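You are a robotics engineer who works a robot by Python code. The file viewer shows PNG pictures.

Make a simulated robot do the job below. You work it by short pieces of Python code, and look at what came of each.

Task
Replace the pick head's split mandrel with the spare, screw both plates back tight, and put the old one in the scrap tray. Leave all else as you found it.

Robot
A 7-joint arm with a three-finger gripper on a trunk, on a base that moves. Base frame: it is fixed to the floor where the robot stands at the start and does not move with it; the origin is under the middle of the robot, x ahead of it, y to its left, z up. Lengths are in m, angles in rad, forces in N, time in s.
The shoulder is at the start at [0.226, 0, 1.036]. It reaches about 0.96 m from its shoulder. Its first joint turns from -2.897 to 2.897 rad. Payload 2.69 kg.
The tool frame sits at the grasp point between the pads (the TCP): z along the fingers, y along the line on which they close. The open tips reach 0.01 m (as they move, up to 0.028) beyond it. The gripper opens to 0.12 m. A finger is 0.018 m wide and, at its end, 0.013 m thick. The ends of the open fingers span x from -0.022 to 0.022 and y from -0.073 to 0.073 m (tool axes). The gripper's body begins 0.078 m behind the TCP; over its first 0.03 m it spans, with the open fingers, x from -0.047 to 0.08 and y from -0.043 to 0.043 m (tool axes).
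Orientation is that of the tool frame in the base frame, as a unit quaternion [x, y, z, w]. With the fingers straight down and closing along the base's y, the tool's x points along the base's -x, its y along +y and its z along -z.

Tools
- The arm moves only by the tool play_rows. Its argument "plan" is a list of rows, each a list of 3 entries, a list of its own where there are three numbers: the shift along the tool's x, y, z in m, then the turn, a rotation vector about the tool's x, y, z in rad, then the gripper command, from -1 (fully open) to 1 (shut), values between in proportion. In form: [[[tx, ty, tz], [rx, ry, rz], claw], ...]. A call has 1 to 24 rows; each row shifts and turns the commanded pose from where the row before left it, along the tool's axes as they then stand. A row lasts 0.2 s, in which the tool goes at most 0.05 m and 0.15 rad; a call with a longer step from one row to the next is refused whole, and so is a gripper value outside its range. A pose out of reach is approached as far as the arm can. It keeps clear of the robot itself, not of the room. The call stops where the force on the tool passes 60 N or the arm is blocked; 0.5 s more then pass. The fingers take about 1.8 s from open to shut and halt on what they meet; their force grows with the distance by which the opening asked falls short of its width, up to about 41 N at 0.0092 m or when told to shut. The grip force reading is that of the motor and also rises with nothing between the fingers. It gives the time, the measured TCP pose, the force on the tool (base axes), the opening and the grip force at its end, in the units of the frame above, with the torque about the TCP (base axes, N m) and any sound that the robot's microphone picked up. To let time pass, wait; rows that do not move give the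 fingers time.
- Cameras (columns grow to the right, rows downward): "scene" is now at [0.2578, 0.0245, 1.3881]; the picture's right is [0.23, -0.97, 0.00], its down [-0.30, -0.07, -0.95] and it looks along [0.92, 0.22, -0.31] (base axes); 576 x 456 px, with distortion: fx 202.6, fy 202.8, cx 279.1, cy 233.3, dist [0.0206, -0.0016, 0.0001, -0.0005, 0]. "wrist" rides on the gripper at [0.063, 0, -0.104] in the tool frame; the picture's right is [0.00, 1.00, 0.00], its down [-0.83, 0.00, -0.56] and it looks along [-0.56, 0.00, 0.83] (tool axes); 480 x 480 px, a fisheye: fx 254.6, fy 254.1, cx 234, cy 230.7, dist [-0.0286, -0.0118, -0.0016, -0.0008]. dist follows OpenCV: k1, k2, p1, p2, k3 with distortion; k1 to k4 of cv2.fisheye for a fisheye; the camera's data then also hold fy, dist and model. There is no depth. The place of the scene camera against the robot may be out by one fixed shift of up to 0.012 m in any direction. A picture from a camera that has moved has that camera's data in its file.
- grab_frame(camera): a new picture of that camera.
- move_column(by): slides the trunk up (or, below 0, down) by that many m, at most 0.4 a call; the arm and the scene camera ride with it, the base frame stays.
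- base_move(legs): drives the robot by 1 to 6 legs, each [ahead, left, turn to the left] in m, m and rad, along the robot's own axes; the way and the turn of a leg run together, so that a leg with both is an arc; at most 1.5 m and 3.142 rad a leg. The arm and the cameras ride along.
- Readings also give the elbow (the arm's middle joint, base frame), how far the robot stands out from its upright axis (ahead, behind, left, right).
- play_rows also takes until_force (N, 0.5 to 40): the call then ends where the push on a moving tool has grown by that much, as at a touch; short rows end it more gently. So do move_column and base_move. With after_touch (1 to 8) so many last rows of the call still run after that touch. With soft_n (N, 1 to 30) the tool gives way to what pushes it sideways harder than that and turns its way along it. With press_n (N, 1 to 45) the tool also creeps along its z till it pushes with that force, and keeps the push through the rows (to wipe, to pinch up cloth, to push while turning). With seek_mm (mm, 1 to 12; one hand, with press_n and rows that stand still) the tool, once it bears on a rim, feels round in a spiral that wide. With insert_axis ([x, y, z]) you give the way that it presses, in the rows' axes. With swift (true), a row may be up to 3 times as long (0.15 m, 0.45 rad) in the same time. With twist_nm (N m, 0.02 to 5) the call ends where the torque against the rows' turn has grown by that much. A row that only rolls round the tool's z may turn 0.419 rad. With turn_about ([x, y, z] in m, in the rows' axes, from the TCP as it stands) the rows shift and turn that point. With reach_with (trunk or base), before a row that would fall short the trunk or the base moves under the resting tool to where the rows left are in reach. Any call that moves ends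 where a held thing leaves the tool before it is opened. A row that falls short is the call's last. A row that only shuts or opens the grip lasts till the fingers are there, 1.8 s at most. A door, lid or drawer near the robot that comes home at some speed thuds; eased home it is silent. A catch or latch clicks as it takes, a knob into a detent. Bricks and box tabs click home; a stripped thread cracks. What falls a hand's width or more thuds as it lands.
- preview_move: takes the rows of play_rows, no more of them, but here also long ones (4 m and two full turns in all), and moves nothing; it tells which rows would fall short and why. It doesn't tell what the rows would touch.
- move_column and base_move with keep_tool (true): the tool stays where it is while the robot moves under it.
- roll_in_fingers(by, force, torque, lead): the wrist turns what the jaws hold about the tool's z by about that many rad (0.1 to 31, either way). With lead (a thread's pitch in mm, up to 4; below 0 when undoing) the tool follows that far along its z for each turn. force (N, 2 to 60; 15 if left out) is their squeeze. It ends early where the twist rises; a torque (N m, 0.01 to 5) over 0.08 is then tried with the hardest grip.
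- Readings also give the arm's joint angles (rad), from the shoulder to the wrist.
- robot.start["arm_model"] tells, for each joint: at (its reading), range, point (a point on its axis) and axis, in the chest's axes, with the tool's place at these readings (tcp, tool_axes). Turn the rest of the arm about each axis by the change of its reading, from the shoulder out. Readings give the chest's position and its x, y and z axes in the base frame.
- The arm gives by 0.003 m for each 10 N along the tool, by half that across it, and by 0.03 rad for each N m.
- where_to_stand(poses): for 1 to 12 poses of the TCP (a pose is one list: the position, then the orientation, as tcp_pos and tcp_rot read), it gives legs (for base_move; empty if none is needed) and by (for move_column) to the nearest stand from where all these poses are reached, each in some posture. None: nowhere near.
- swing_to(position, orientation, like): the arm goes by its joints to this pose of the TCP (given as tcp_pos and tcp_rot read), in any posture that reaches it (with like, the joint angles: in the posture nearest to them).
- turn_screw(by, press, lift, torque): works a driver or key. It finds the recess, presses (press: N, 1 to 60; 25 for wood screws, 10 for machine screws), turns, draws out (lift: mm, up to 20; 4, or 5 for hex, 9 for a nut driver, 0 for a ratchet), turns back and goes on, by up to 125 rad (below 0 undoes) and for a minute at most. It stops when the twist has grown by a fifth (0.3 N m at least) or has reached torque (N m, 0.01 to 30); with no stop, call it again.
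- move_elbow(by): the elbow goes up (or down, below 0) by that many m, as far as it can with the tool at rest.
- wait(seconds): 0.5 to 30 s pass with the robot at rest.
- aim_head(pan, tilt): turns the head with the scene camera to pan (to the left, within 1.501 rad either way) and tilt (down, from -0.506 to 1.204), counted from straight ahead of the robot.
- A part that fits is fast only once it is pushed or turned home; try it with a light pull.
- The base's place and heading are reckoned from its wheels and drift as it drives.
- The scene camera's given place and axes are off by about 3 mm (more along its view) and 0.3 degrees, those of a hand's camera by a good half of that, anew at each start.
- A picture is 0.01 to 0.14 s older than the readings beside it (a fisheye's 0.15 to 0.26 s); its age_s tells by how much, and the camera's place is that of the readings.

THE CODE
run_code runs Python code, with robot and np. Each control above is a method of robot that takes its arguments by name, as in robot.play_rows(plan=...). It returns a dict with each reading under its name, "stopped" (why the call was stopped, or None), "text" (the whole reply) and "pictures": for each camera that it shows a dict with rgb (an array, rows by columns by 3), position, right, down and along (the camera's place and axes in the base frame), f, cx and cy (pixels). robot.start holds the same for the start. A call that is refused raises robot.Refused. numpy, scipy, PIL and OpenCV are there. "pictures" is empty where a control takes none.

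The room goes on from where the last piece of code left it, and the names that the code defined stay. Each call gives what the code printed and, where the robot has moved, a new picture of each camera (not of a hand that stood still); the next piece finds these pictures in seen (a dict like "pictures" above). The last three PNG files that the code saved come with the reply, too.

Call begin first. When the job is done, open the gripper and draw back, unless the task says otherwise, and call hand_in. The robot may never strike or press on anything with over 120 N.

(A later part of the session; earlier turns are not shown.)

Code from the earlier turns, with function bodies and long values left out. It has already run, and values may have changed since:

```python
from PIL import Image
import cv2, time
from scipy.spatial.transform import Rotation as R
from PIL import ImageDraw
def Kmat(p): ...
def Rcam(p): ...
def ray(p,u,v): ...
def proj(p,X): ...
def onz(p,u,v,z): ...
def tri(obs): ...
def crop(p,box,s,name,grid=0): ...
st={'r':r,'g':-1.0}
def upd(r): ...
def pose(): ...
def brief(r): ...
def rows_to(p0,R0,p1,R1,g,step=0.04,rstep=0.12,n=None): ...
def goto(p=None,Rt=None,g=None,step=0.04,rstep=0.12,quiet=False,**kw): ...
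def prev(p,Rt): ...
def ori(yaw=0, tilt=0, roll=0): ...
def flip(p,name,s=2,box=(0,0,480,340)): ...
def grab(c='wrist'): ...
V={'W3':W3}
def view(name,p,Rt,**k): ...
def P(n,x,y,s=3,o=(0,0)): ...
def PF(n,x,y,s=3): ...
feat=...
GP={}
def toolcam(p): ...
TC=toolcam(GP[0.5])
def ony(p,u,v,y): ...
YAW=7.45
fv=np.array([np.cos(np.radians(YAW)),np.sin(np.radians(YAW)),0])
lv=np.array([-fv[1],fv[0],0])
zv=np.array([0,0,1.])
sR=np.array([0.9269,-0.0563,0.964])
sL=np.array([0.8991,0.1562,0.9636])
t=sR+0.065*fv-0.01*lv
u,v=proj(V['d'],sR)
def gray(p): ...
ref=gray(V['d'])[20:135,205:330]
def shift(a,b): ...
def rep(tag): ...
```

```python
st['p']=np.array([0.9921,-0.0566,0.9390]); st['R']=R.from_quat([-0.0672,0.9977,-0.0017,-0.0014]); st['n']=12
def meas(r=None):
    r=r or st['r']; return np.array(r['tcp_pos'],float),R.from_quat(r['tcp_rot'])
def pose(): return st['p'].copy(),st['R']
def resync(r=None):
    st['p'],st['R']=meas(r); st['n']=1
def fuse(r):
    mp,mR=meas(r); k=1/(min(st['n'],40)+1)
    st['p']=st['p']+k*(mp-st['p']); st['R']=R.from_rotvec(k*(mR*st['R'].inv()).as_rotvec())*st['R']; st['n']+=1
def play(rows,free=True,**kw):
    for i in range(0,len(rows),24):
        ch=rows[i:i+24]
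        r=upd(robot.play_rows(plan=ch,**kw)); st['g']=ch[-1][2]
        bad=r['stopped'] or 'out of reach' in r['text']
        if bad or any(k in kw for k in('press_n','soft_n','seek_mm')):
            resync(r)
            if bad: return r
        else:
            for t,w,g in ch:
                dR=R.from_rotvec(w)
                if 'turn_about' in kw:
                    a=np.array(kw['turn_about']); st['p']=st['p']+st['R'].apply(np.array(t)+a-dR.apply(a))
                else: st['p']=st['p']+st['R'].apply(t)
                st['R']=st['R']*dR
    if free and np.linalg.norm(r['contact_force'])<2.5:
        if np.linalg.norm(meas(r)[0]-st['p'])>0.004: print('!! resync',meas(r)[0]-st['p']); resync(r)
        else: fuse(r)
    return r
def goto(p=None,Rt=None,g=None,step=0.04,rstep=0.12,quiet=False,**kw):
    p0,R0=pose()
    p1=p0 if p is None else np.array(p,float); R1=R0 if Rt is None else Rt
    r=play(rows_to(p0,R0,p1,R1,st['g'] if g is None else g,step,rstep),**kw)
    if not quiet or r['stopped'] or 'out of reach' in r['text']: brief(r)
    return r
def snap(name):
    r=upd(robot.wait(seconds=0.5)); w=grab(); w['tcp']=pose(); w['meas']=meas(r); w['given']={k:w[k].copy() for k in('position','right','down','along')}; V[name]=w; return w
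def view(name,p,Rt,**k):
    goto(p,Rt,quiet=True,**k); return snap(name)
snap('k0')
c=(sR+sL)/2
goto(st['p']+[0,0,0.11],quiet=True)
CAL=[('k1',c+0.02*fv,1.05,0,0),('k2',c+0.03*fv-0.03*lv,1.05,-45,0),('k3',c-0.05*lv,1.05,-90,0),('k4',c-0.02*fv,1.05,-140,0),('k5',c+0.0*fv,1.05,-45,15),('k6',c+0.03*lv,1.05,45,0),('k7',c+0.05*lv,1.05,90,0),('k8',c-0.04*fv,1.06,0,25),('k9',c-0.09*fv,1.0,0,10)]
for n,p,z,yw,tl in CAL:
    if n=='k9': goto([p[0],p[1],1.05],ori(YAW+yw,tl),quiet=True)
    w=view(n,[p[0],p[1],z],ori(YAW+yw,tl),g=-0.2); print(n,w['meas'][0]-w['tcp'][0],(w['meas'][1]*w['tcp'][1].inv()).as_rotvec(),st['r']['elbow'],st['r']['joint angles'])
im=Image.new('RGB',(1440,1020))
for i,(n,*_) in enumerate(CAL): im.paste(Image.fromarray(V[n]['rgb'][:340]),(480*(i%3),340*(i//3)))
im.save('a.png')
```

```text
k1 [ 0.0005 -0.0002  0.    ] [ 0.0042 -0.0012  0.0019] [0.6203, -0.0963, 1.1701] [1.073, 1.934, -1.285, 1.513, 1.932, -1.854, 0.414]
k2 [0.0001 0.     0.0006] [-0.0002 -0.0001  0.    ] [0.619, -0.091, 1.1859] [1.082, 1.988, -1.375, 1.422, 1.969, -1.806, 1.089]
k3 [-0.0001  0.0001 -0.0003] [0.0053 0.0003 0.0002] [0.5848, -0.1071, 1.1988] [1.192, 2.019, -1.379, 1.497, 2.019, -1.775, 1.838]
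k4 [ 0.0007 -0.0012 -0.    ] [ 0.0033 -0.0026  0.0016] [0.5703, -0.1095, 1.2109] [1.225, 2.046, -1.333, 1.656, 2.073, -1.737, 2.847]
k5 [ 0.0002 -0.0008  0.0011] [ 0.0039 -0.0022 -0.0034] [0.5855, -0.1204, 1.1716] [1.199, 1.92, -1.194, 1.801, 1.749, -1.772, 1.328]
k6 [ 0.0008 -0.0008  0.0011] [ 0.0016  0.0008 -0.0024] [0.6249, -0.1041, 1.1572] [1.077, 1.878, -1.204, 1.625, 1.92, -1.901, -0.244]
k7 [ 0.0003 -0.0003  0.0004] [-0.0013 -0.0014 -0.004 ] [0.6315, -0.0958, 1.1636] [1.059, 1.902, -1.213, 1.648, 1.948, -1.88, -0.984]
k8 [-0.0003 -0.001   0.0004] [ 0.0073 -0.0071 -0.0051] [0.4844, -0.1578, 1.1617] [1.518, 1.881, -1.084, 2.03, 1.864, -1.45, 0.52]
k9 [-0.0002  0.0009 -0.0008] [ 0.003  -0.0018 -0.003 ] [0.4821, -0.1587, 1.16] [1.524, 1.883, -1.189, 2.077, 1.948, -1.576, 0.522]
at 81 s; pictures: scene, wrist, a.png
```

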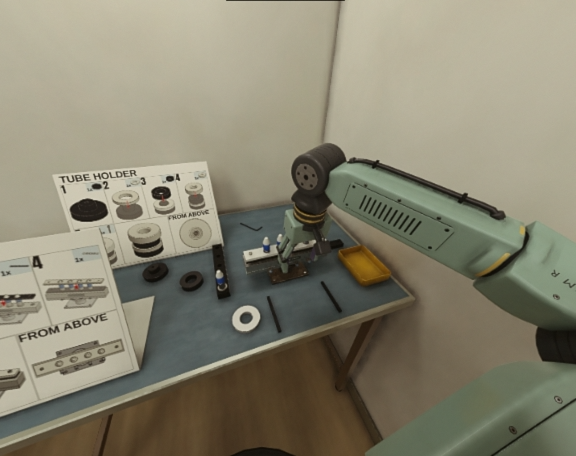

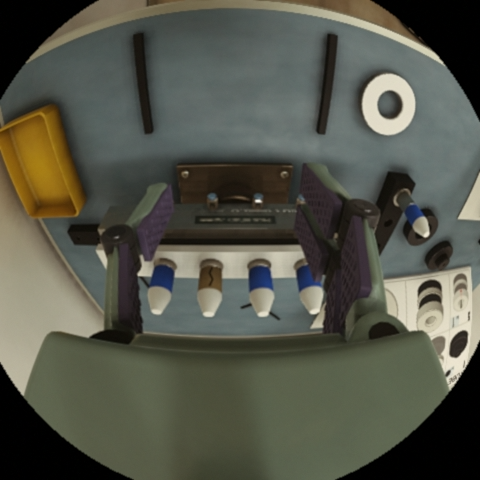

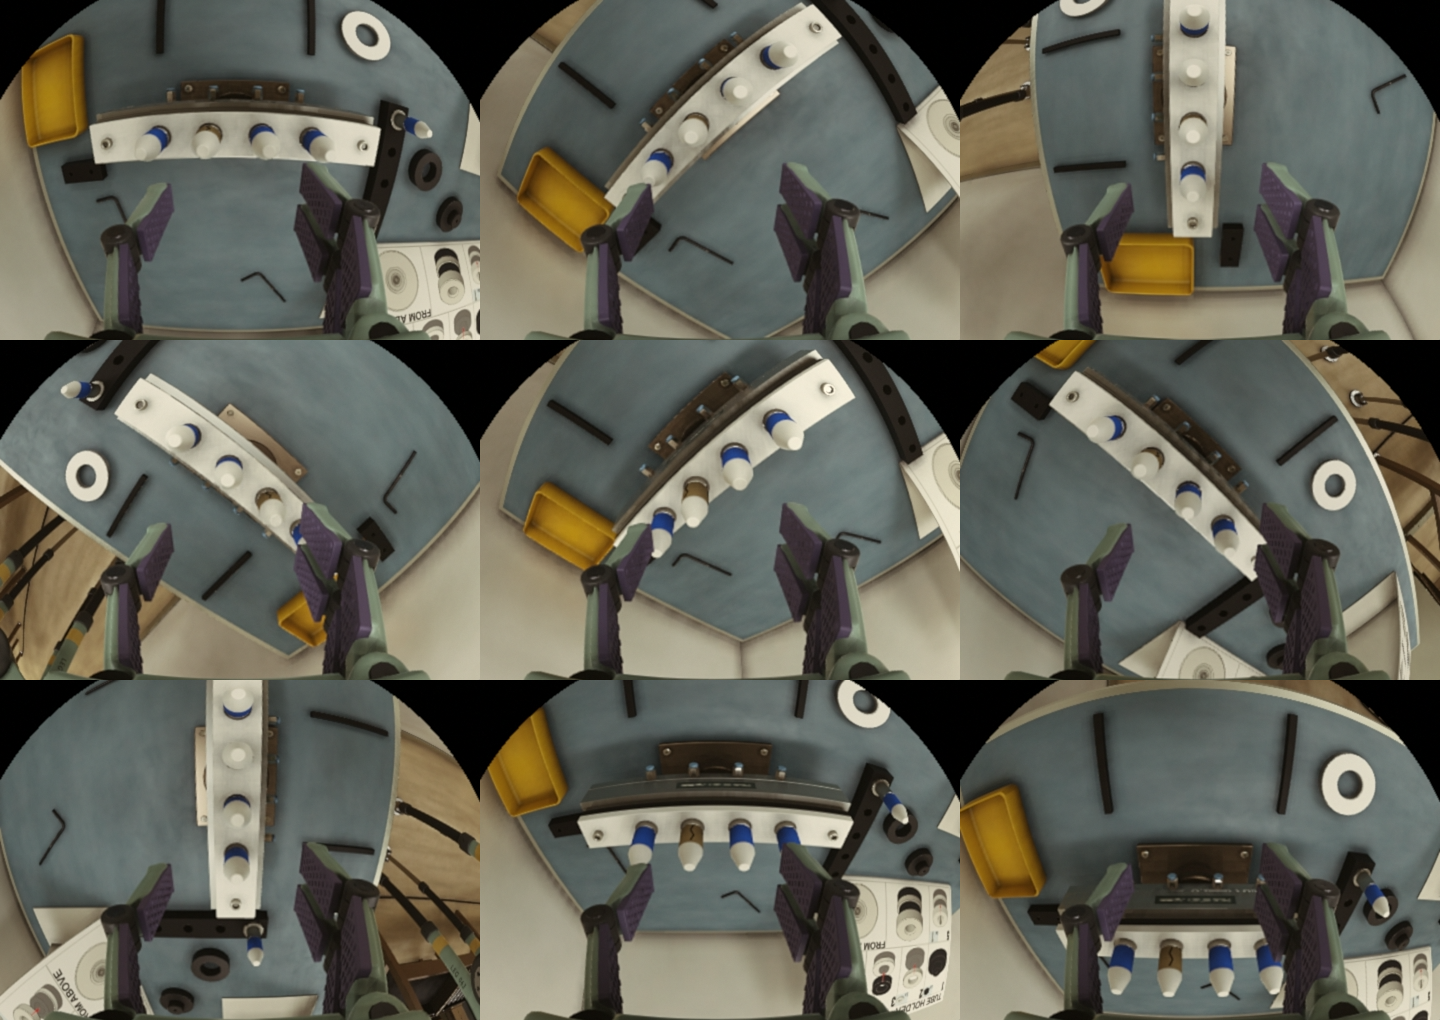

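```python
def ortho(p,c,su,sv,res=0.00025,ax=None):
    # picture: right = ax[0], down = ax[1]; default seen from the robot: right=-lv, down=-fv
    a,b=ax if ax is not None else (-lv,-fv)
    nu,nv=int(round(su/res)),int(round(sv/res))
    U,W=np.meshgrid((np.arange(nu)-(nu-1)/2)*res,(np.arange(nv)-(nv-1)/2)*res)
    X=np.array(c)+U.reshape(-1,1)*a+W.reshape(-1,1)*b
    q=proj(p,X).astype(np.float32)
    return cv2.remap(p['rgb'],q[:,0].reshape(nv,nu),q[:,1].reshape(nv,nu),cv2.INTER_CUBIC)
F={k:tri(o)[0] for k,o in feat.items()}
F['ring']=tri([P('a',1088,133),PF('W3',459,935)])[0]; print(F['ring'])
F['railR2']=onz(V['k9'],138,33,0.865);F['railL2']=onz(V['k9'],333,34,0.865)
names=['screwR','screwL','plate fR','plate bR','plate fL','plate bL','tip1','tip2','tip3','tip4','spare','ring','key1 long','key1 short','railR','railL']
vs=['k0']+[c[0] for c in CAL]
im=Image.new('RGB',(96*len(names),96*len(vs)))
for j,n in enumerate(vs):
    for i,k in enumerate(names):
        sz=0.08 if k=='ring' else 0.024
        o=ortho(V[n],F[k],sz,sz,sz/96).copy(); o[47:49,47:49]=(255,0,0); im.paste(Image.fromarray(o),(96*i,96*j))
im.save('a.png')
```

```text
[0.7671 0.1864 0.8682]
at 81 s; pictures: a.png
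```

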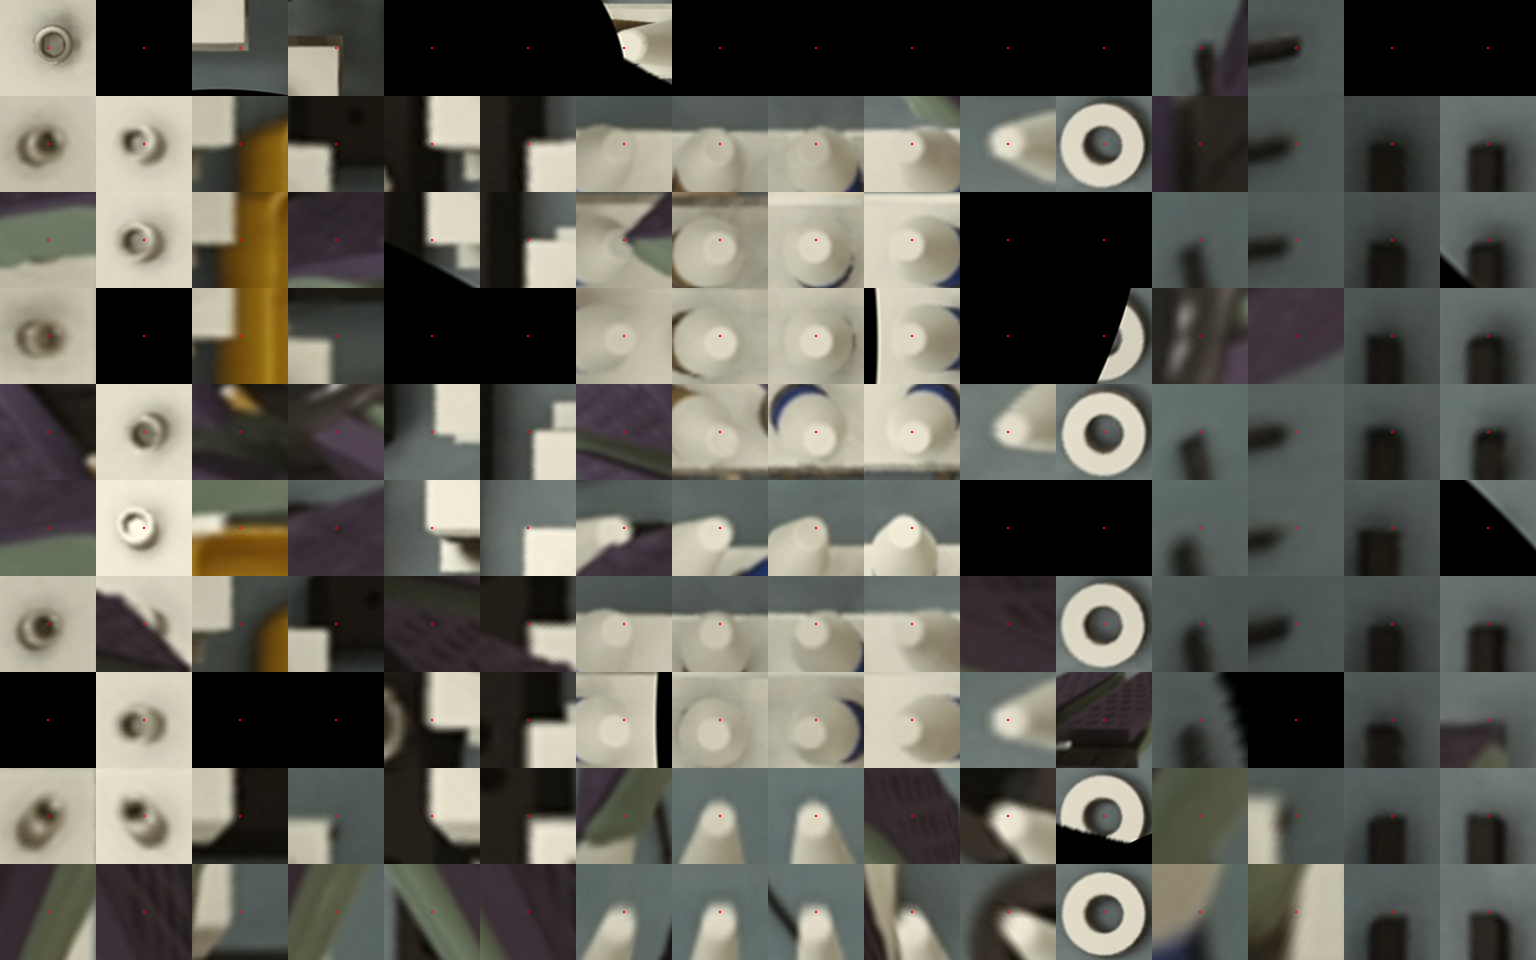

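```python
from scipy.optimize import least_squares
from scipy.ndimage import map_coordinates
mask=np.zeros((480,480),np.uint8); cv2.circle(mask,(234,231),262,1,-1); mask[325:]=0; mask[:4]=0; mask[:,:4]=0; mask[:,-4:]=0
cv2.fillPoly(mask,[np.array([(98,340),(98,232),(140,178),(180,178),(180,220),(152,268),(150,340)]),np.array([(296,158),(330,158),(384,203),(397,315),(420,340),(318,340),(293,230)])],0)
def edges(p,X,N,rng=3.0,thr=6,msk=None,pol=-1):
    q=proj(p,X); n=proj(p,X+N*1e-4)-q
    T=np.cross(N,zv); t=proj(p,X+T*1e-4)-q; t/=np.linalg.norm(t,axis=1,keepdims=True)+1e-12
    n=n-(n*t).sum(1,keepdims=True)*t; n/=np.linalg.norm(n,axis=1,keepdims=True)+1e-12
    s=np.arange(-rng-.5,rng+.51,0.25); G=gray(p)
    pts=q[:,None,:]+s[None,:,None]*n[:,None,:]
    I=map_coordinates(G,[pts[...,1],pts[...,0]],order=3,mode='nearest')
    D=pol*(I[:,4:]-I[:,:-4]); ss=s[2:-2]; k=D.argmax(1); ok=(k>0)&(k<len(ss)-1)&(D.max(1)>thr)
    k=np.clip(k,1,len(ss)-2); i=np.arange(len(k)); a,b,c_=D[i,k-1],D[i,k],D[i,k+1]
    off=ss[k]+0.25*0.5*(a-c_)/np.minimum(a-2*b+c_,-1e-6)
    ui=np.round(q).astype(int); ins=(ui>=0).all(1)&(ui<480).all(1); ok&=ins
    if msk is not None: ok[ins]&=msk[ui[ins,1],ui[ins,0]]>0
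    return q+off[:,None]*n,n,ok
def circ(c,r,n=24):
    a=np.arange(n)*2*np.pi/n; N=np.stack([np.cos(a),np.sin(a),0*a],1); return np.array(c)+r*N,N
def rect(c,yaw,L,W,nl=30,nw=8):
    f=np.array([np.cos(yaw),np.sin(yaw),0]);l=np.array([-f[1],f[0],0]);X=[];N=[]
    for sg in(1,-1):
        for t in np.linspace(-.47,.47,nl): X.append(c+sg*W/2*f+t*L*l);N.append(sg*f)
        for t in np.linspace(-.4,.4,nw): X.append(c+sg*L/2*l+t*W*f);N.append(sg*l)
    return np.array(X),np.array(N)
def model(m):
    out=[rect(m[0:3],m[3],m[4],m[5])]
    for i in range(4): out.append(circ([m[6+2*i],m[7+2*i],m[14]],m[15],16))
    out.append(circ(m[16:19],m[19],30))
    X,N=circ(m[16:19],m[20],16); out.append((X,-N))
    return np.vstack([o[0] for o in out]),np.vstack([o[1] for o in out])
m0=np.r_[0.9129,0.0507,0.9605,np.radians(7.4),0.249,0.0362,F['tip1'][:2],F['tip2'][:2],F['tip3'][:2],F['tip4'][:2],1.005,0.0042,0.7668,0.187,0.868,0.0355,0.016]
CAM0=np.array([0.063,0,-0.104]); RC0=np.array([[0,1,0],[-0.8321,0,-0.5547],[-0.5547,0,0.8321]]).T
def mk(p,tp,tR,mt):
    q=dict(p); q['position']=tp+tR.apply(CAM0+mt[:3]); M=tR.as_matrix()@R.from_rotvec(mt[3:6]).as_matrix()@RC0
    q['right'],q['down'],q['along']=M.T
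    if len(mt)>6: q['f']=254.6*(1+mt[6]); q['fy']=254.1*(1+mt[6])
    return q
for n in vs:
    w=V[n]; tR=w['meas'][1]; M=np.array([w['given'][k] for k in('right','down','along')]).T
    print(n,tR.inv().apply(w['given']['position']-w['tcp'][0]),R.from_matrix(tR.inv().as_matrix()@M@RC0.T).as_rotvec())
vv=vs[1:]
def cams(x):
    mt=x[21:28]; out=[]
    for j,n in enumerate(vv):
        d=x[28+6*j:34+6*j]; w=V[n]
        out.append(mk(w,0.7*w['tcp'][0]+0.3*w['meas'][0]+d[:3],R.from_rotvec(d[3:])*w['meas'][1],mt))
    return out
x=np.r_[m0,np.zeros(7+6*len(vv))]
for it,rng in enumerate((4,3,2,1.5)):
    X,N=model(x[:21]); ob=[edges(c_,X,N,rng,4,mask) for c_ in cams(x)]
    def res(x):
        X,_=model(x[:21]); o=[]
        for c_,(q,n,ok) in zip(cams(x),ob): o.append(((proj(c_,X[ok])-q[ok])*n[ok]).sum(1)/0.5)
        d=x[28:].reshape(-1,6)
        return np.concatenate(o+[x[21:24]/0.003,x[24:27]/0.01,x[27:28]/0.003,(d[:,:3]/0.0005).ravel(),(d[:,3:]/0.0015).ravel()])
    sol=least_squares(res,x,loss='soft_l1',x_scale=0.001); x=sol.x
    print(it,sum(o[2].sum() for o in ob),np.median(np.abs(sol.fun))*0.5)
sd=np.sqrt(np.diag(np.linalg.inv(sol.jac.T@sol.jac)))
print('model',x[:21],np.degrees(x[3])); print('mount',x[21:28],sd[21:28]); print(x[28:].reshape(-1,6))
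```

```text
k0 [ 0.062  -0.0017 -0.1058] [ 0.0002 -0.0026 -0.0052]
k1 [ 0.0623  0.0001 -0.105 ] [ 0.0019 -0.0036 -0.0059]
k2 [ 0.0625 -0.0007 -0.1061] [-0.0027  0.0002 -0.0047]
k3 [ 0.0631  0.0006 -0.1052] [ 0.0018 -0.001  -0.0056]
k4 [ 0.0626  0.001  -0.1041] [ 0.0004 -0.0016 -0.0054]
k5 [ 0.063   0.0002 -0.1046] [-0.0014 -0.0024 -0.0045]
k6 [ 0.0633 -0.0014 -0.1053] [-0.0005 -0.0021 -0.0035]
k7 [ 0.063  -0.0003 -0.1051] [-0.0018 -0.0028 -0.0042]
k8 [ 0.0629 -0.0015 -0.1044] [-0.0013  0.0004 -0.0076]
k9 [ 0.0632 -0.0006 -0.104 ] [ 0.0002 -0.0037 -0.0044]
0 1063 0.2638722602659237
1 1100 0.21505570406003577
2 1115 0.2059530182720261
3 1100 0.19579921095829916
model [ 0.9114  0.0509  0.9602  0.1258  0.2497  0.0369  0.9191 -0.009   0.9139  0.0308  0.9089  0.0709  0.9039  0.1111  1.0064  0.0041  0.7646  0.188
  0.8691  0.0347  0.0162] 7.209227904951702
mount [ 0.0012 -0.0012 -0.0024 -0.003  -0.0048 -0.0039 -0.0006] [0.0003 0.0003 0.0019 0.0012 0.0015 0.004  0.0017]
[[ 0.0002  0.0006 -0.0007 -0.002  -0.     -0.0001]
 [ 0.0002 -0.      0.0008 -0.0025  0.0016 -0.0009]
 [-0.0001 -0.0001  0.0001  0.0009  0.0013  0.0008]
 [-0.0002  0.0002  0.0012 -0.0031 -0.0007 -0.0034]
 [-0.     -0.0003 -0.0003  0.0008 -0.0135  0.0002]
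 [-0.0002 -0.0003 -0.0001  0.0005 -0.0002 -0.0004]
 [ 0.0001 -0.0001  0.0005 -0.0001  0.0053  0.0004]
 [-0.0002 -0.0001 -0.0006 -0.0018  0.0011  0.001 ]
 [ 0.0003  0.0004 -0.0002 -0.0001 -0.0003  0.0006]]
at 81 s; pictures: none, as the robot has not moved
```

```python
def model2(m,th,cp):
    X,N=model(m); X=X.copy(); vis=((cp-X)*N).sum(1)>0
    X[:76][vis[:76],2]-=th[0]
    use=np.ones(len(X),bool); use[140:]=~vis[140:]
    return X,N,use
def model2f(m,th,vis):
    X,N=model(m); X[:76][vis[:76],2]-=th[0]; return X
x=np.r_[x[:28],np.zeros(6*len(vv)),0.008]
for it,rng in enumerate((4,3,2,1.5,1.5)):
    ob=[]
    for c_ in cams(x):
        X,N,use=model2(x[:21],x[-1:],c_['position']); q,n,ok=edges(c_,X,N,rng,4,mask); ob.append((q,n,ok&use,((c_['position']-model(x[:21])[0])*N).sum(1)>0))
    def res(x):
        o=[]
        for c_,(q,n,ok,vis) in zip(cams(x),ob):
            X=model2f(x[:21],x[-1:],vis); o.append(((proj(c_,X[ok])-q[ok])*n[ok]).sum(1)/0.5)
        d=x[28:-1].reshape(-1,6)
        return np.concatenate(o+[x[21:24]/0.003,x[24:27]/0.01,x[27:28]/0.003,(d[:,:3]/0.0005).ravel(),(d[:,3:]/0.0015).ravel()])
    sol=least_squares(res,x,loss='soft_l1',x_scale=0.001); x=sol.x
    print(it,sum(o[2].sum() for o in ob),np.median(np.abs(sol.fun))*0.5)
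sd=np.sqrt(np.diag(np.linalg.inv(sol.jac.T@sol.jac)))
print('model',x[:21],np.degrees(x[3]),'th',x[-1]); print('mount',x[21:28],sd[21:28]); print(x[28:-1].reshape(-1,6))
```

```text
0 1029 0.1790222270030771
1 1028 0.17465936582250396
2 1016 0.15884424465010394
3 1012 0.14853825036554424
4 1011 0.1468485285019439
model [ 0.9115  0.0512  0.9599  0.1275  0.2494  0.0361  0.9192 -0.009   0.9141  0.0309  0.9089  0.071   0.9039  0.1113  1.0059  0.0041  0.7646  0.1876
  0.8692  0.0346  0.0164] 7.3030036946613475 th 0.007908235256613489
mount [ 0.0011 -0.0013 -0.0028 -0.0036 -0.0022 -0.0056  0.0031] [0.0003 0.0003 0.002  0.0009 0.0016 0.0036 0.0021]
[[-0.      0.0006 -0.0006 -0.0021  0.0003 -0.    ]
 [ 0.0002 -0.0001  0.0004 -0.0001 -0.0006 -0.0013]
 [-0.     -0.     -0.0001  0.0007  0.0003  0.0003]
 [-0.0001  0.0002  0.0011 -0.0006 -0.0004 -0.0013]
 [ 0.0001 -0.0002  0.0001 -0.0002 -0.0004  0.0009]
 [-0.0002 -0.0003 -0.0001  0.0002  0.0006 -0.0013]
 [ 0.     -0.      0.0005  0.0013 -0.0002  0.0005]
 [-0.0003 -0.0002 -0.0006 -0.0011  0.0012  0.0016]
 [ 0.0004  0.0002 -0.0002  0.0003 -0.0005  0.0003]]
at 81 s; pictures: none, as the robot has not moved
```

```python
MT=x[21:28].copy(); MT[2]=-0.002
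HC=np.array([0.9115,0.0512,0.9595]); YAW=7.3
fv=np.array([np.cos(np.radians(YAW)),np.sin(np.radians(YAW)),0]); lv=np.array([-fv[1],fv[0],0])
def H(f,l,z): return np.array([HC[0],HC[1],0])+f*fv+l*lv+z*zv
def toH(X): d=np.array(X)-[HC[0],HC[1],0]; return np.array([d@fv,d@lv,d[2]])
def snap(name):
    r=upd(robot.wait(seconds=0.5)); w=grab(); w['tcp']=pose(); w['meas']=meas(r); w['given']={k:w[k].copy() for k in('position','right','down','along')}
    w=mk(w,0.8*w['tcp'][0]+0.2*w['meas'][0],w['meas'][1],MT); V[name]=w; return w
for n in vs: V[n]=mk(V[n],0.8*V[n]['tcp'][0]+0.2*V[n]['meas'][0],V[n]['meas'][1],MT)
TC=mk(GP[0.5],np.zeros(3),R.identity(),MT)
for nm,x_,y_,s in [('F tip+',378,118,1),('F tip-',370,237,1),('B tip+',367,288,1),('B tip-',360,380,1),('S tip+',150,205,-1),('S tip-',162,272,-1)]:
    o,d=ray(TC,170+x_/4-.5,130+y_/4-.5); print(nm,o+d*(0.028-o[2])/d[2])
def osave(p,c,su,sv,res,name=None,tick=0.005,ax=None,gain=1.0):
    o=np.clip(ortho(p,c,su,sv,res,ax)*gain,0,255).astype(np.uint8); im=Image.fromarray(o); d=ImageDraw.Draw(im); w_,h_=im.size; cx,cy=(w_-1)/2,(h_-1)/2
    for k in range(-60,61):
        L=5 if k%2==0 else 3
        d.line([cx+k*tick/res,cy-L,cx+k*tick/res,cy+L],fill='red'); d.line([cx-L,cy+k*tick/res,cx+L,cy+k*tick/res],fill='red')
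    if name: im.save(name)
    return im
def side(ims,name):
    W=sum(i.width for i in ims); Hh=max(i.height for i in ims); im=Image.new('RGB',(W,Hh)); x0=0
    for i in ims: im.paste(i,(x0,0)); x0+=i.width
    im.save(name)
goto([*st['p'][:2],1.06],ori(YAW,0),quiet=True)
goto(H(0.066,0.115,1.06),g=0.85,quiet=True)
view('sl',H(0.066,0.115,0.955),ori(YAW,0),step=0.025)
goto(H(0.066,0.115,1.06),quiet=True)
goto([1.11,-0.09,1.04],g=-0.3,quiet=True)
view('key',[1.11,-0.09,0.92],ori(YAW,0),step=0.025); brief(st['r'])
side([osave(V['k0'],H(0,-0.107,0.9655),0.03,0.03,0.00005),osave(V['sl'],H(0,0.107,0.9655),0.03,0.03,0.00005)],'a.png')
osave(V['key'],[1.06,-0.11,0.863],0.14,0.18,0.00016,'b.png',gain=2.2)
```

```text
F tip+ [0.0218 0.0159 0.028 ]
F tip- [0.0036 0.0157 0.028 ]
B tip+ [-0.0047  0.0157  0.028 ]
B tip- [-0.0209  0.0156  0.028 ]
S tip+ [ 0.0085 -0.0158  0.028 ]
S tip- [-0.0022 -0.0145  0.028 ]
t 88.2 pos [1.0804, -0.0371, 1.0454] rot [-0.064, 0.998, 0.001, 0.002] F [0.3, 0.4, -0.1] T [0.03, -0.02, -0.02] w 0.0773 ff 0.0 q [0.429, 1.925, -1.646, 0.19, 1.717, -1.901, -0.353] stop None ['out of reach, approached as far as the arm can: row 7 (row 7: the arm is stretched; short by 0.023 m and 0.0 rad)', "joints allow a turn about the tool's z of: [3.316, -2.618]"]
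t 89.2 pos [1.0903, -0.0575, 0.9924] rot [-0.062, 0.998, 0.001, 0.003] F [0.1, -0.5, 0.4] T [0.01, -0.04, 0.03] w 0.0773 ff 0.0 q [0.468, 1.854, -1.676, 0.227, 1.74, -1.819, -0.358] stop None ['out of reach, approached as far as the arm can: row 3 (row 3: the arm is stretched; short by 0.012 m and 0.0 rad)', "joints allow a turn about the tool's z of: [3.316, -2.618]"]
t 89.7 pos [1.0906, -0.0575, 0.9919] rot [-0.063, 0.998, 0.001, 0.003] F [1.2, 0.0, 0.4] T [0.0, 0.01, -0.01] w 0.0773 ff 0.1 q [0.468, 1.854, -1.676, 0.227, 1.74, -1.817, -0.358] stop None ['mean force: [-0.18, 0.24, -0.07]']
at 90 s; pictures: scene, wrist, a.png, b.png
```

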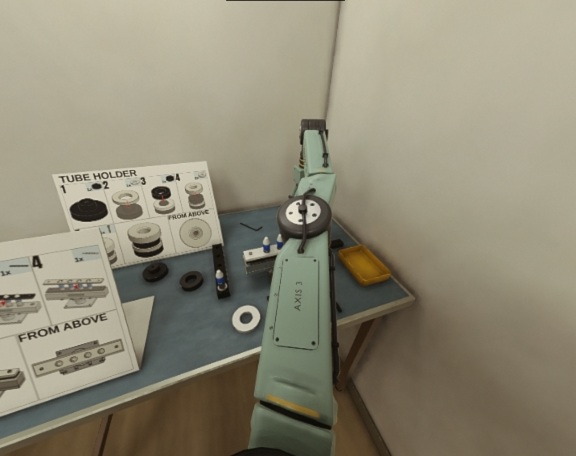

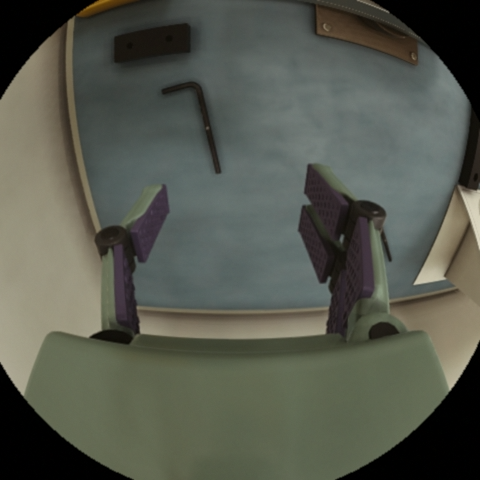

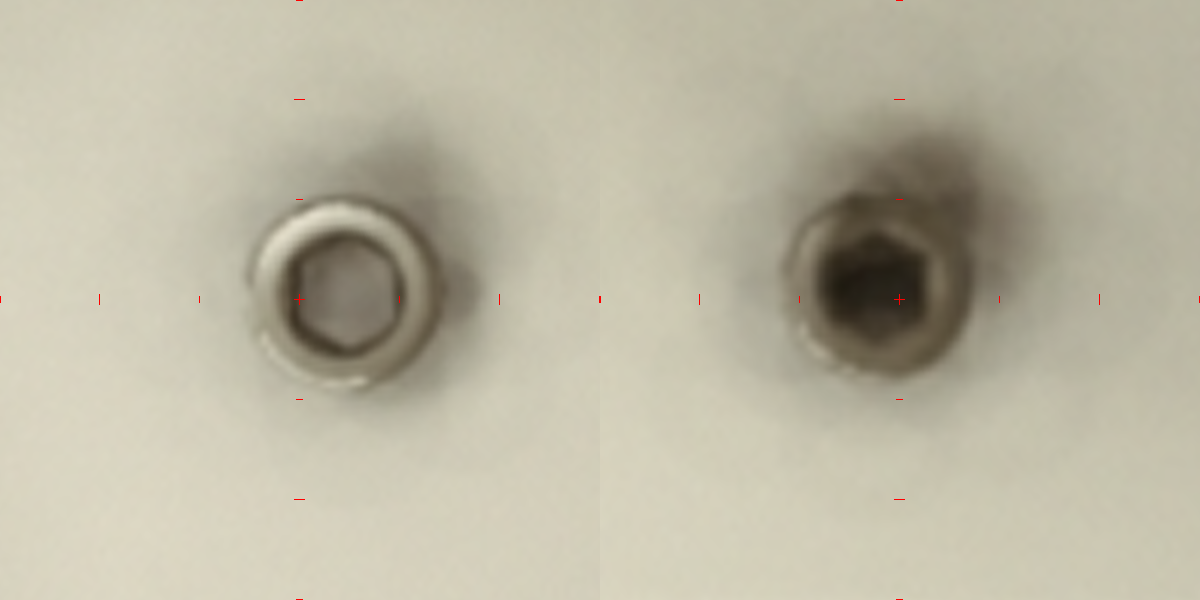

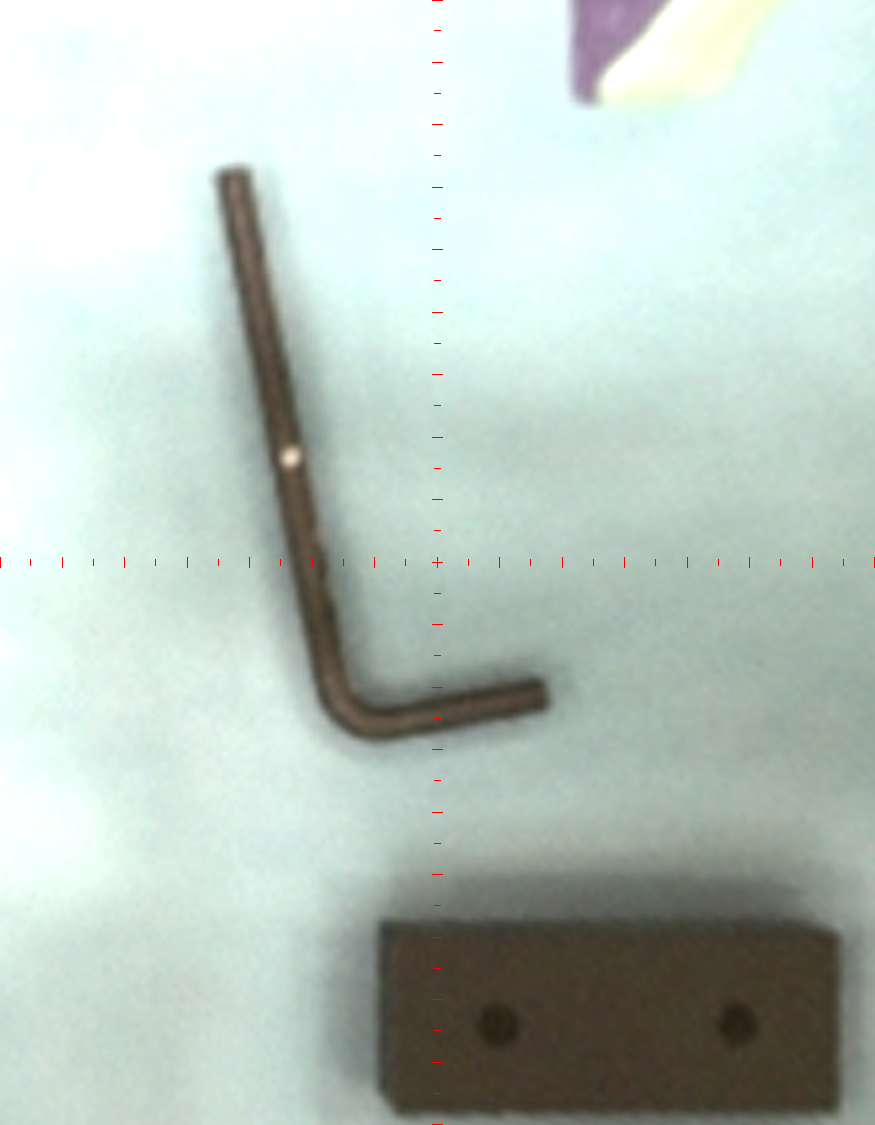

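```python
goto([1.05,-0.04,1.05],quiet=True)
goto(H(0.0,0.0,1.06),ori(YAW,0),g=-0.2,quiet=True)
r=upd(robot.base_move(legs=[[0.09,0.0,0.0]])); resync(r); print(r['text'])
def jiggle(n=4):
    for i in range(n):
        play([[[0,0,-0.002],[0,0,0],st['g']]]); play([[[0,0,0.002],[0,0,0],st['g']]])
jiggle(3)
for p in (H(0,-0.109,1.06),H(0,0.109,1.06),H(-0.13,-0.01,1.05),H(-0.13,-0.01,0.9),[1.08,-0.09,1.03],[1.08,-0.09,0.89],[0.86,-0.2,1.0],[0.862,0.242,1.05]):
    print(p,end=' '); prev(p,ori(YAW,0))
```

```text
time_s: 93.5
tcp_pos: [1.0008, 0.0488, 1.059]
tcp_rot: [-0.063, 0.998, -0.001, -0.001]
contact_force: [0.0, -0.5, -0.9]
wrist_torque: [0.0, -0.02, -0.01]
width: 0.0715
finger_force: 0.0
joint angles: [1.134, 1.976, -1.278, 1.564, 1.991, -1.843, 0.426]
elbow: [0.6914, -0.101, 1.1867]
trunk travel left (down, up): [-0.611, 0.002]
robot x, y, heading: [0.2957, 0.1802, 0.004]
stands out: [0.755, 0.306, 0.306, 0.354]
chest position: [0.4231, 0.1781, 1.0333]
chest axes: [[1.0, 0.0016, -0.0004], [-0.0016, 1.0, 0.0], [0.0004, 0.0, 1.0]]
head pan, tilt: [-0.199, 0.648]
[ 0.9254 -0.0569  1.06  ] every row is in reach
[0.8976 0.1593 1.06  ] every row is in reach
[0.7838 0.0248 1.05  ] every row is in reach
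[0.7838 0.0248 0.9   ] every row is in reach
[1.08, -0.09, 1.03] every row is in reach
[1.08, -0.09, 0.89] every row is in reach
[0.86, -0.2, 1.0] every row is in reach
[0.862, 0.242, 1.05] every row is in reach
at 97 s; pictures: scene, wrist
```

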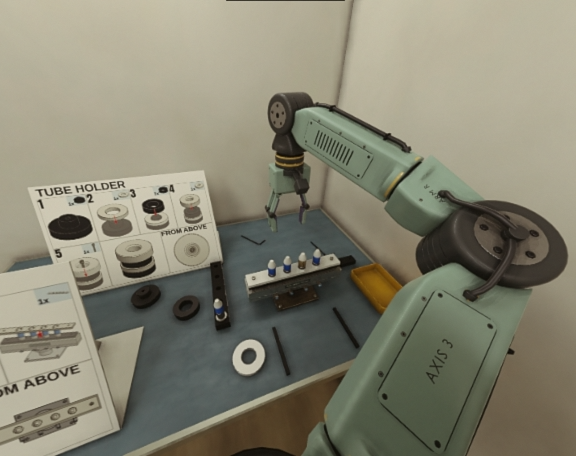

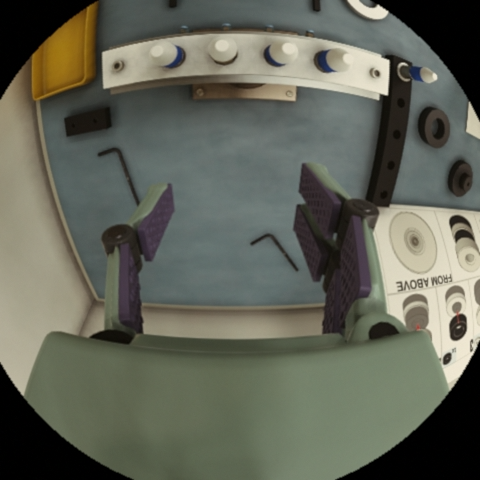

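```python
view('m1',H(0.05,0,1.05),ori(YAW,0))
view('m2',H(0.0,-0.07,1.05),ori(YAW-90,0))
view('m3',H(0.0,0.07,1.05),ori(YAW+90,0))
goto(H(-0.07,0.0,1.06),ori(YAW,0),quiet=True)
view('m4',H(-0.075,0.0,0.985),ori(YAW,40),g=-1); print(st['r']['text'])
def fitplate(ws,c0,yaw0,L=0.2494,W=0.0361,th=0.008,pol=-1,fitz=True,msk=mask,rngs=(5,3,2,1.5),thr=4):
    y=np.r_[c0,yaw0]
    for rng in rngs:
        ob=[]
        for w in ws:
            X,N=rect(y[:3],y[3],L,W); vis=((w['position']-X)*N).sum(1)>0; X[vis,2]-=th
            ob.append((*edges(w,X,N,rng,thr,msk,pol),vis))
        def res(y):
            o=[]
            for w,(q,n,ok,vis) in zip(ws,ob):
                X,N=rect(y[:3],y[3],L,W); X[vis,2]-=th; o.append(((proj(w,X[ok])-q[ok])*n[ok]).sum(1)/0.5)
            return np.concatenate(o+[[(y[2]-c0[2])/(0.01 if fitz else 1e-5)],(y[:2]-c0[:2])/0.02])
        s=least_squares(res,y,loss='soft_l1',x_scale=0.001); y=s.x
    return y,len(s.fun),np.median(np.abs(s.fun))*.5
for ws in (['m1'],['m2'],['m3'],['m1','m2','m3']):
    y,n,e=fitplate([V[k] for k in ws],HC,np.radians(YAW)); print(ws,y[:3],np.degrees(y[3]),n,e)
flip(V['m4'],'a.png',3)
```

```text
t 103.9 pos [0.915, 0.0269, 1.0511] rot [0.939, 0.343, 0.001, 0.0] F [-0.1, 0.0, -0.1] T [-0.02, 0.01, 0.01] w 0.0715 ff 0.0 q [1.419, 1.986, -1.19, 1.852, 2.086, -1.785, 3.016] stop None ["out of reach, approached as far as the arm can: row 9 (row 9: the arm would meet the robot's body; short by 0.002 m and 0.052 rad)", "joints allow a turn about the tool's z of: [0.0, -6.109]"]
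t 110.9 pos [0.837, 0.042, 0.9895] rot [-0.059, 0.946, 0.023, 0.319] F [-1.0, -0.1, 0.4] T [0.0, -0.01, 0.0] w 0.1194 ff 0.1 q [1.881, 1.452, -0.939, 2.56, 1.695, -1.457, 0.565] stop None ['out of reach, approached as far as the arm can: row 6 (row 6: joint 4 at its end (1 is at the shoulder); short by 0.006 m and 0.052 rad)', "joints allow a turn about the tool's z of: [2.443, -3.491]"]
time_s: 111.4
tcp_pos: [0.8369, 0.0421, 0.9896]
tcp_rot: [-0.059, 0.946, 0.023, 0.319]
contact_force: [-0.1, 0.4, 0.7]
mean force: [0.14, 0.04, -0.12]
wrist_torque: [0.02, 0.02, 0.04]
width: 0.1194
finger_force: 0.1
joint angles: [1.881, 1.452, -0.937, 2.559, 1.696, -1.457, 0.565]
elbow: [0.4415, -0.1741, 1.008]
trunk travel left (down, up): [-0.611, 0.002]
robot x, y, heading: [0.2962, 0.1802, 0.004]
stands out: [0.562, 0.306, 0.306, 0.421]
chest position: [0.4229, 0.1786, 1.0324]
chest axes: [[1.0, 0.0016, 0.0], [-0.0016, 1.0, 0.0], [0.0, 0.0, 1.0]]
head pan, tilt: [-0.199, 0.648]
['m1'] [0.9103 0.0502 0.9594] 7.429466971484147 68 0.09495729277539276
['m2'] [0.9113 0.048  0.9563] 7.40877286692562 51 0.17016796711064944
['m3'] [0.9101 0.0514 0.9577] 7.438468131386182 57 0.11277852216529449
['m1', 'm2', 'm3'] [0.9107 0.0502 0.9593] 7.468521121911986 162 0.314772126692753
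at 111 s; pictures: scene, wrist, a.png
```

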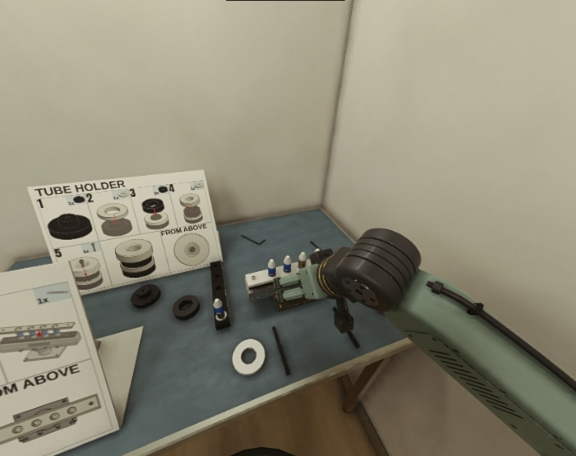

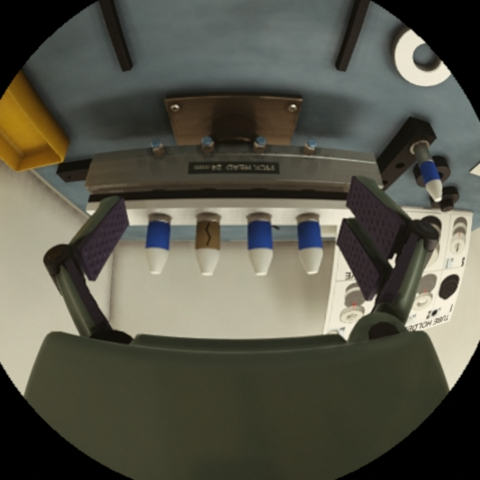

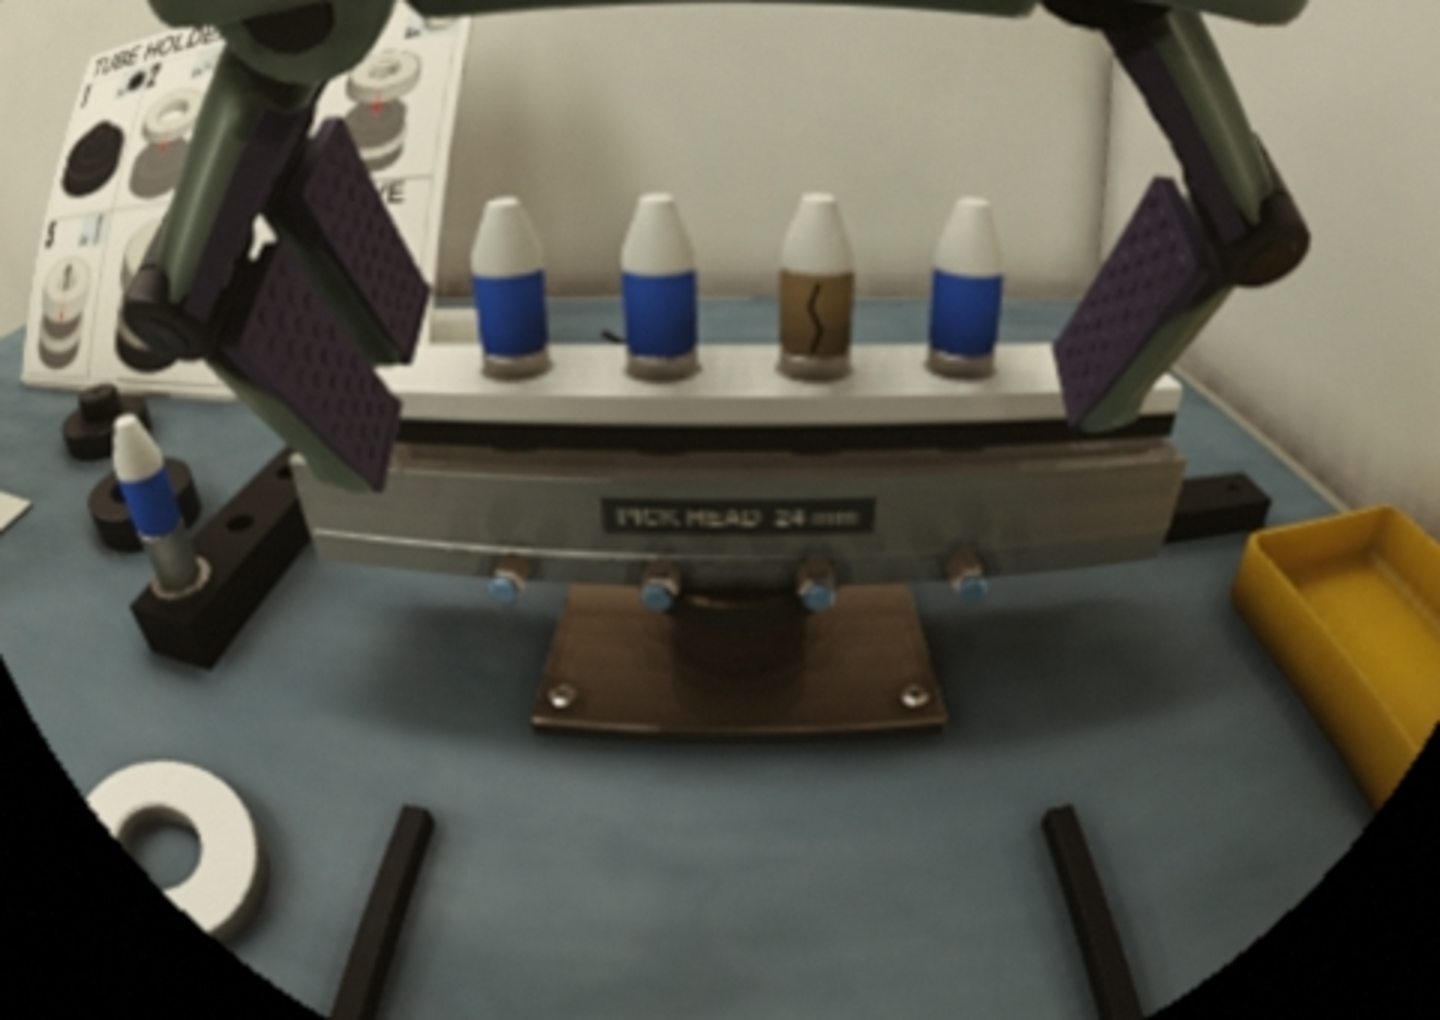

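```python
HC=np.array([0.9105,0.0503,0.9593]); YAW=7.43
fv=np.array([np.cos(np.radians(YAW)),np.sin(np.radians(YAW)),0]); lv=np.array([-fv[1],fv[0],0])
a=osave(V['m4'],H(-0.018,-0.06,0.95),0.16,0.08,0.00012,ax=(-lv,-zv),gain=1.3); a.save('a.png')
b=osave(V['m4'],H(0,-0.02,0.98),0.05,0.07,0.0001,ax=(-lv,-zv),gain=1.2)
print(toH(F['spare']))
c_=osave(V['m4'],np.array([0.861,0.242,0.91]),0.07,0.105,0.00015,ax=(np.array([0.9,-0.44,0])*0+np.cross(np.array([0.861,0.242,0])-V['m4']['position']*[1,1,0],zv)/np.linalg.norm(np.array([0.861,0.242,0])-V['m4']['position']*[1,1,0]),-zv),gain=1.5)
side([b,c_],'b.png')
goto(H(-0.07,0.0,1.06),ori(YAW,5),quiet=True)
r=upd(robot.move_elbow(by=0.1)); print(r['text'])
```

```text
[-0.0228  0.1966  0.9503]
time_s: 113.5
tcp_pos: [0.8424, 0.0393, 1.0604]
tcp_rot: [-0.065, 0.997, -0.001, 0.043]
contact_force: [-0.2, 0.1, -1.1]
wrist_torque: [0.01, 0.0, 0.0]
width: 0.1194
finger_force: 0.1
joint angles: [1.614, 1.929, -0.991, 2.098, 2.142, -1.773, 0.539]
elbow: [0.5398, -0.1521, 1.1806]
out of reach, approached as far as the arm can: row 1
trunk travel left (down, up): [-0.611, 0.002]
robot x, y, heading: [0.2962, 0.1802, 0.004]
stands out: [0.586, 0.306, 0.306, 0.408]
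chest position: [0.4246, 0.1784, 1.0351]
chest axes: [[1.0, 0.0016, -0.0001], [-0.0016, 1.0, 0.0001], [0.0001, -0.0001, 1.0]]
head pan, tilt: [-0.199, 0.648]
at 114 s; pictures: scene, wrist, a.png, b.png
```

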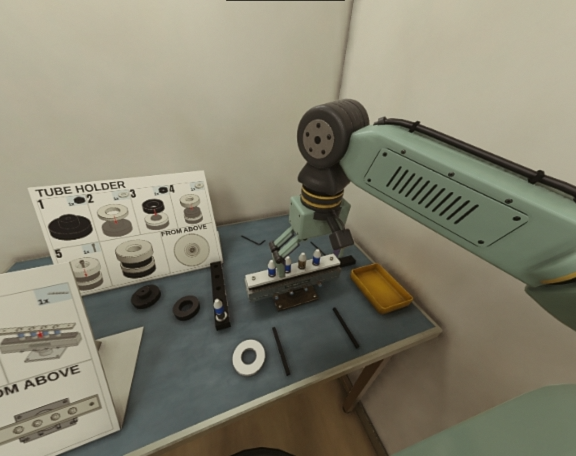

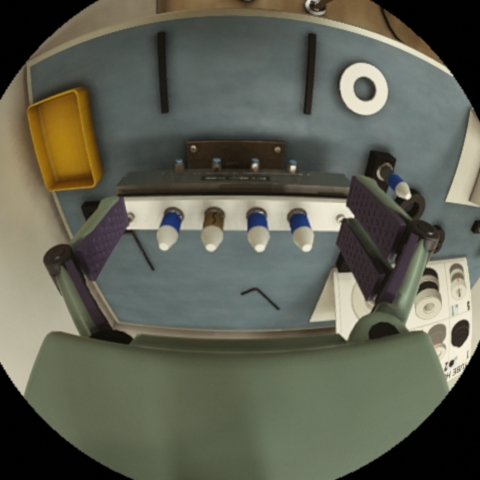

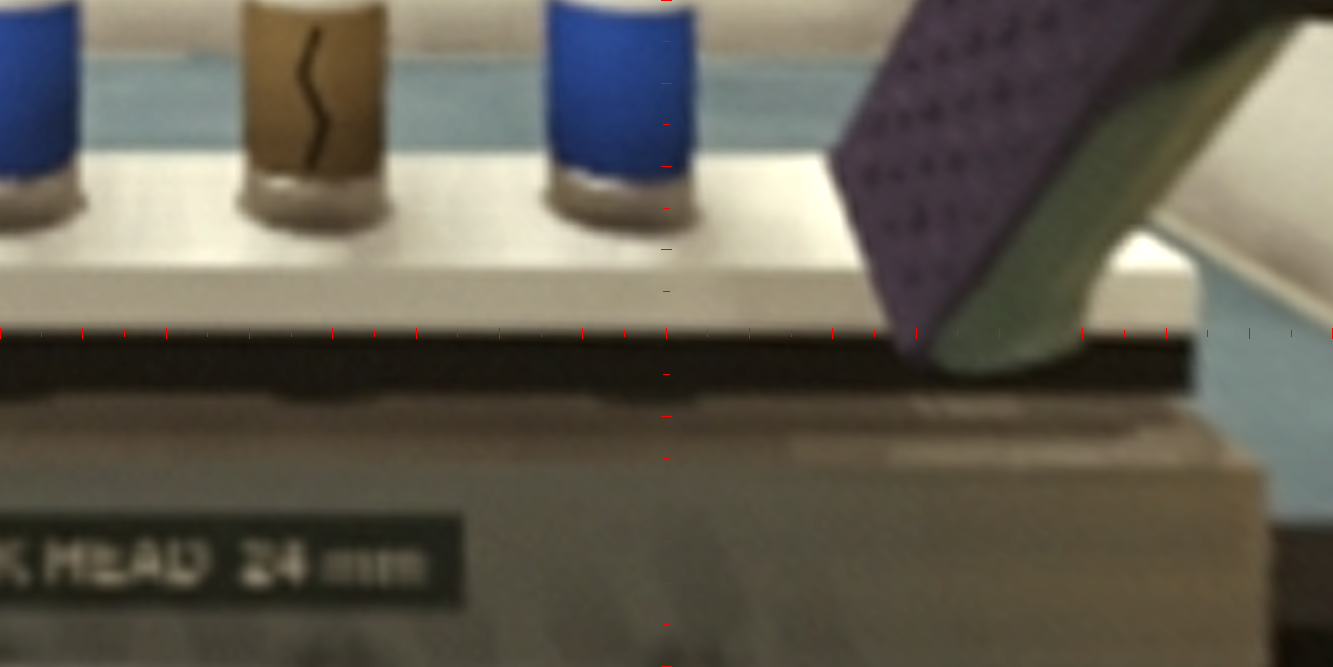

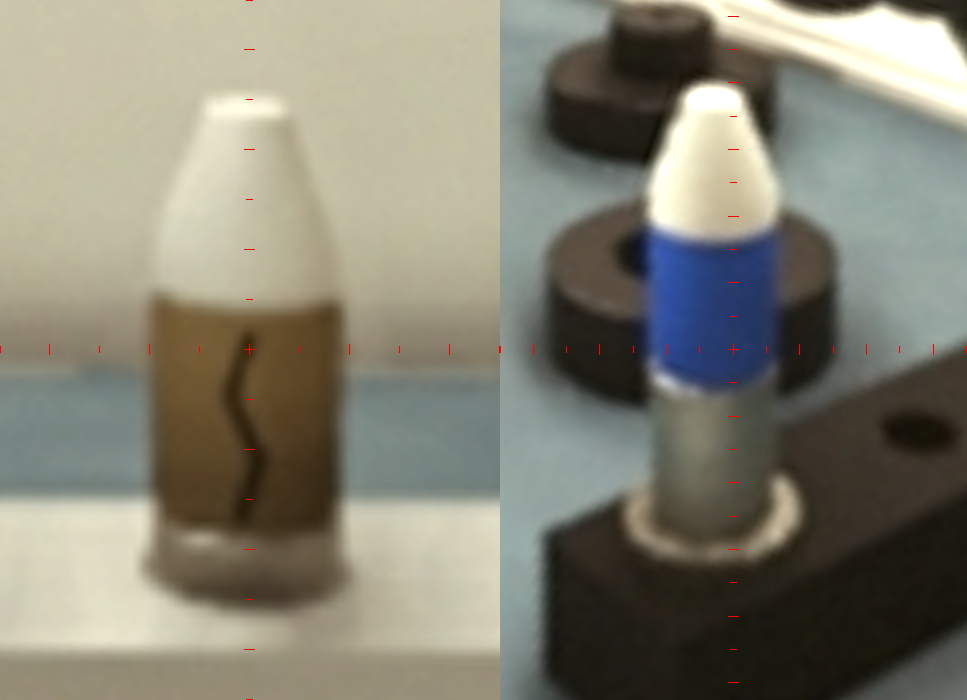

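```python
def gw(w): return float(1-w/0.06)
SR=H(0.0003,-0.109,0.9653); SL=H(0.0003,0.1085,0.9653)
goto([SR[0],SR[1],1.06],ori(YAW,0),g=gw(0.018),quiet=True)
jiggle(2)
w=view('s1',[SR[0],SR[1],1.0],ori(YAW,0),step=0.02)
osave(w,SR,0.04,0.04,0.00005,'a.png')
def touch(d,n=3.0,step=0.002,**kw):
    p0,R0=pose(); rows=rows_to(p0,R0,p0+np.array(d),R0,st['g'],step=max(step,np.linalg.norm(d)/24+1e-6))
    r=play(rows,until_force=n,**kw); brief(r); return r
brief(st['r'])
```

```text
t 118.6 pos [0.9249, -0.0569, 1.0008] rot [-0.066, 0.998, -0.002, 0.001] F [1.0, -0.3, 0.1] T [-0.05, 0.01, -0.02] w 0.0181 ff 0.1 q [1.477, 1.852, -1.265, 1.782, 1.915, -1.796, 0.26] stop None ['mean force: [0.04, 0.11, 0.27]']
at 119 s; pictures: scene, wrist, a.png
```

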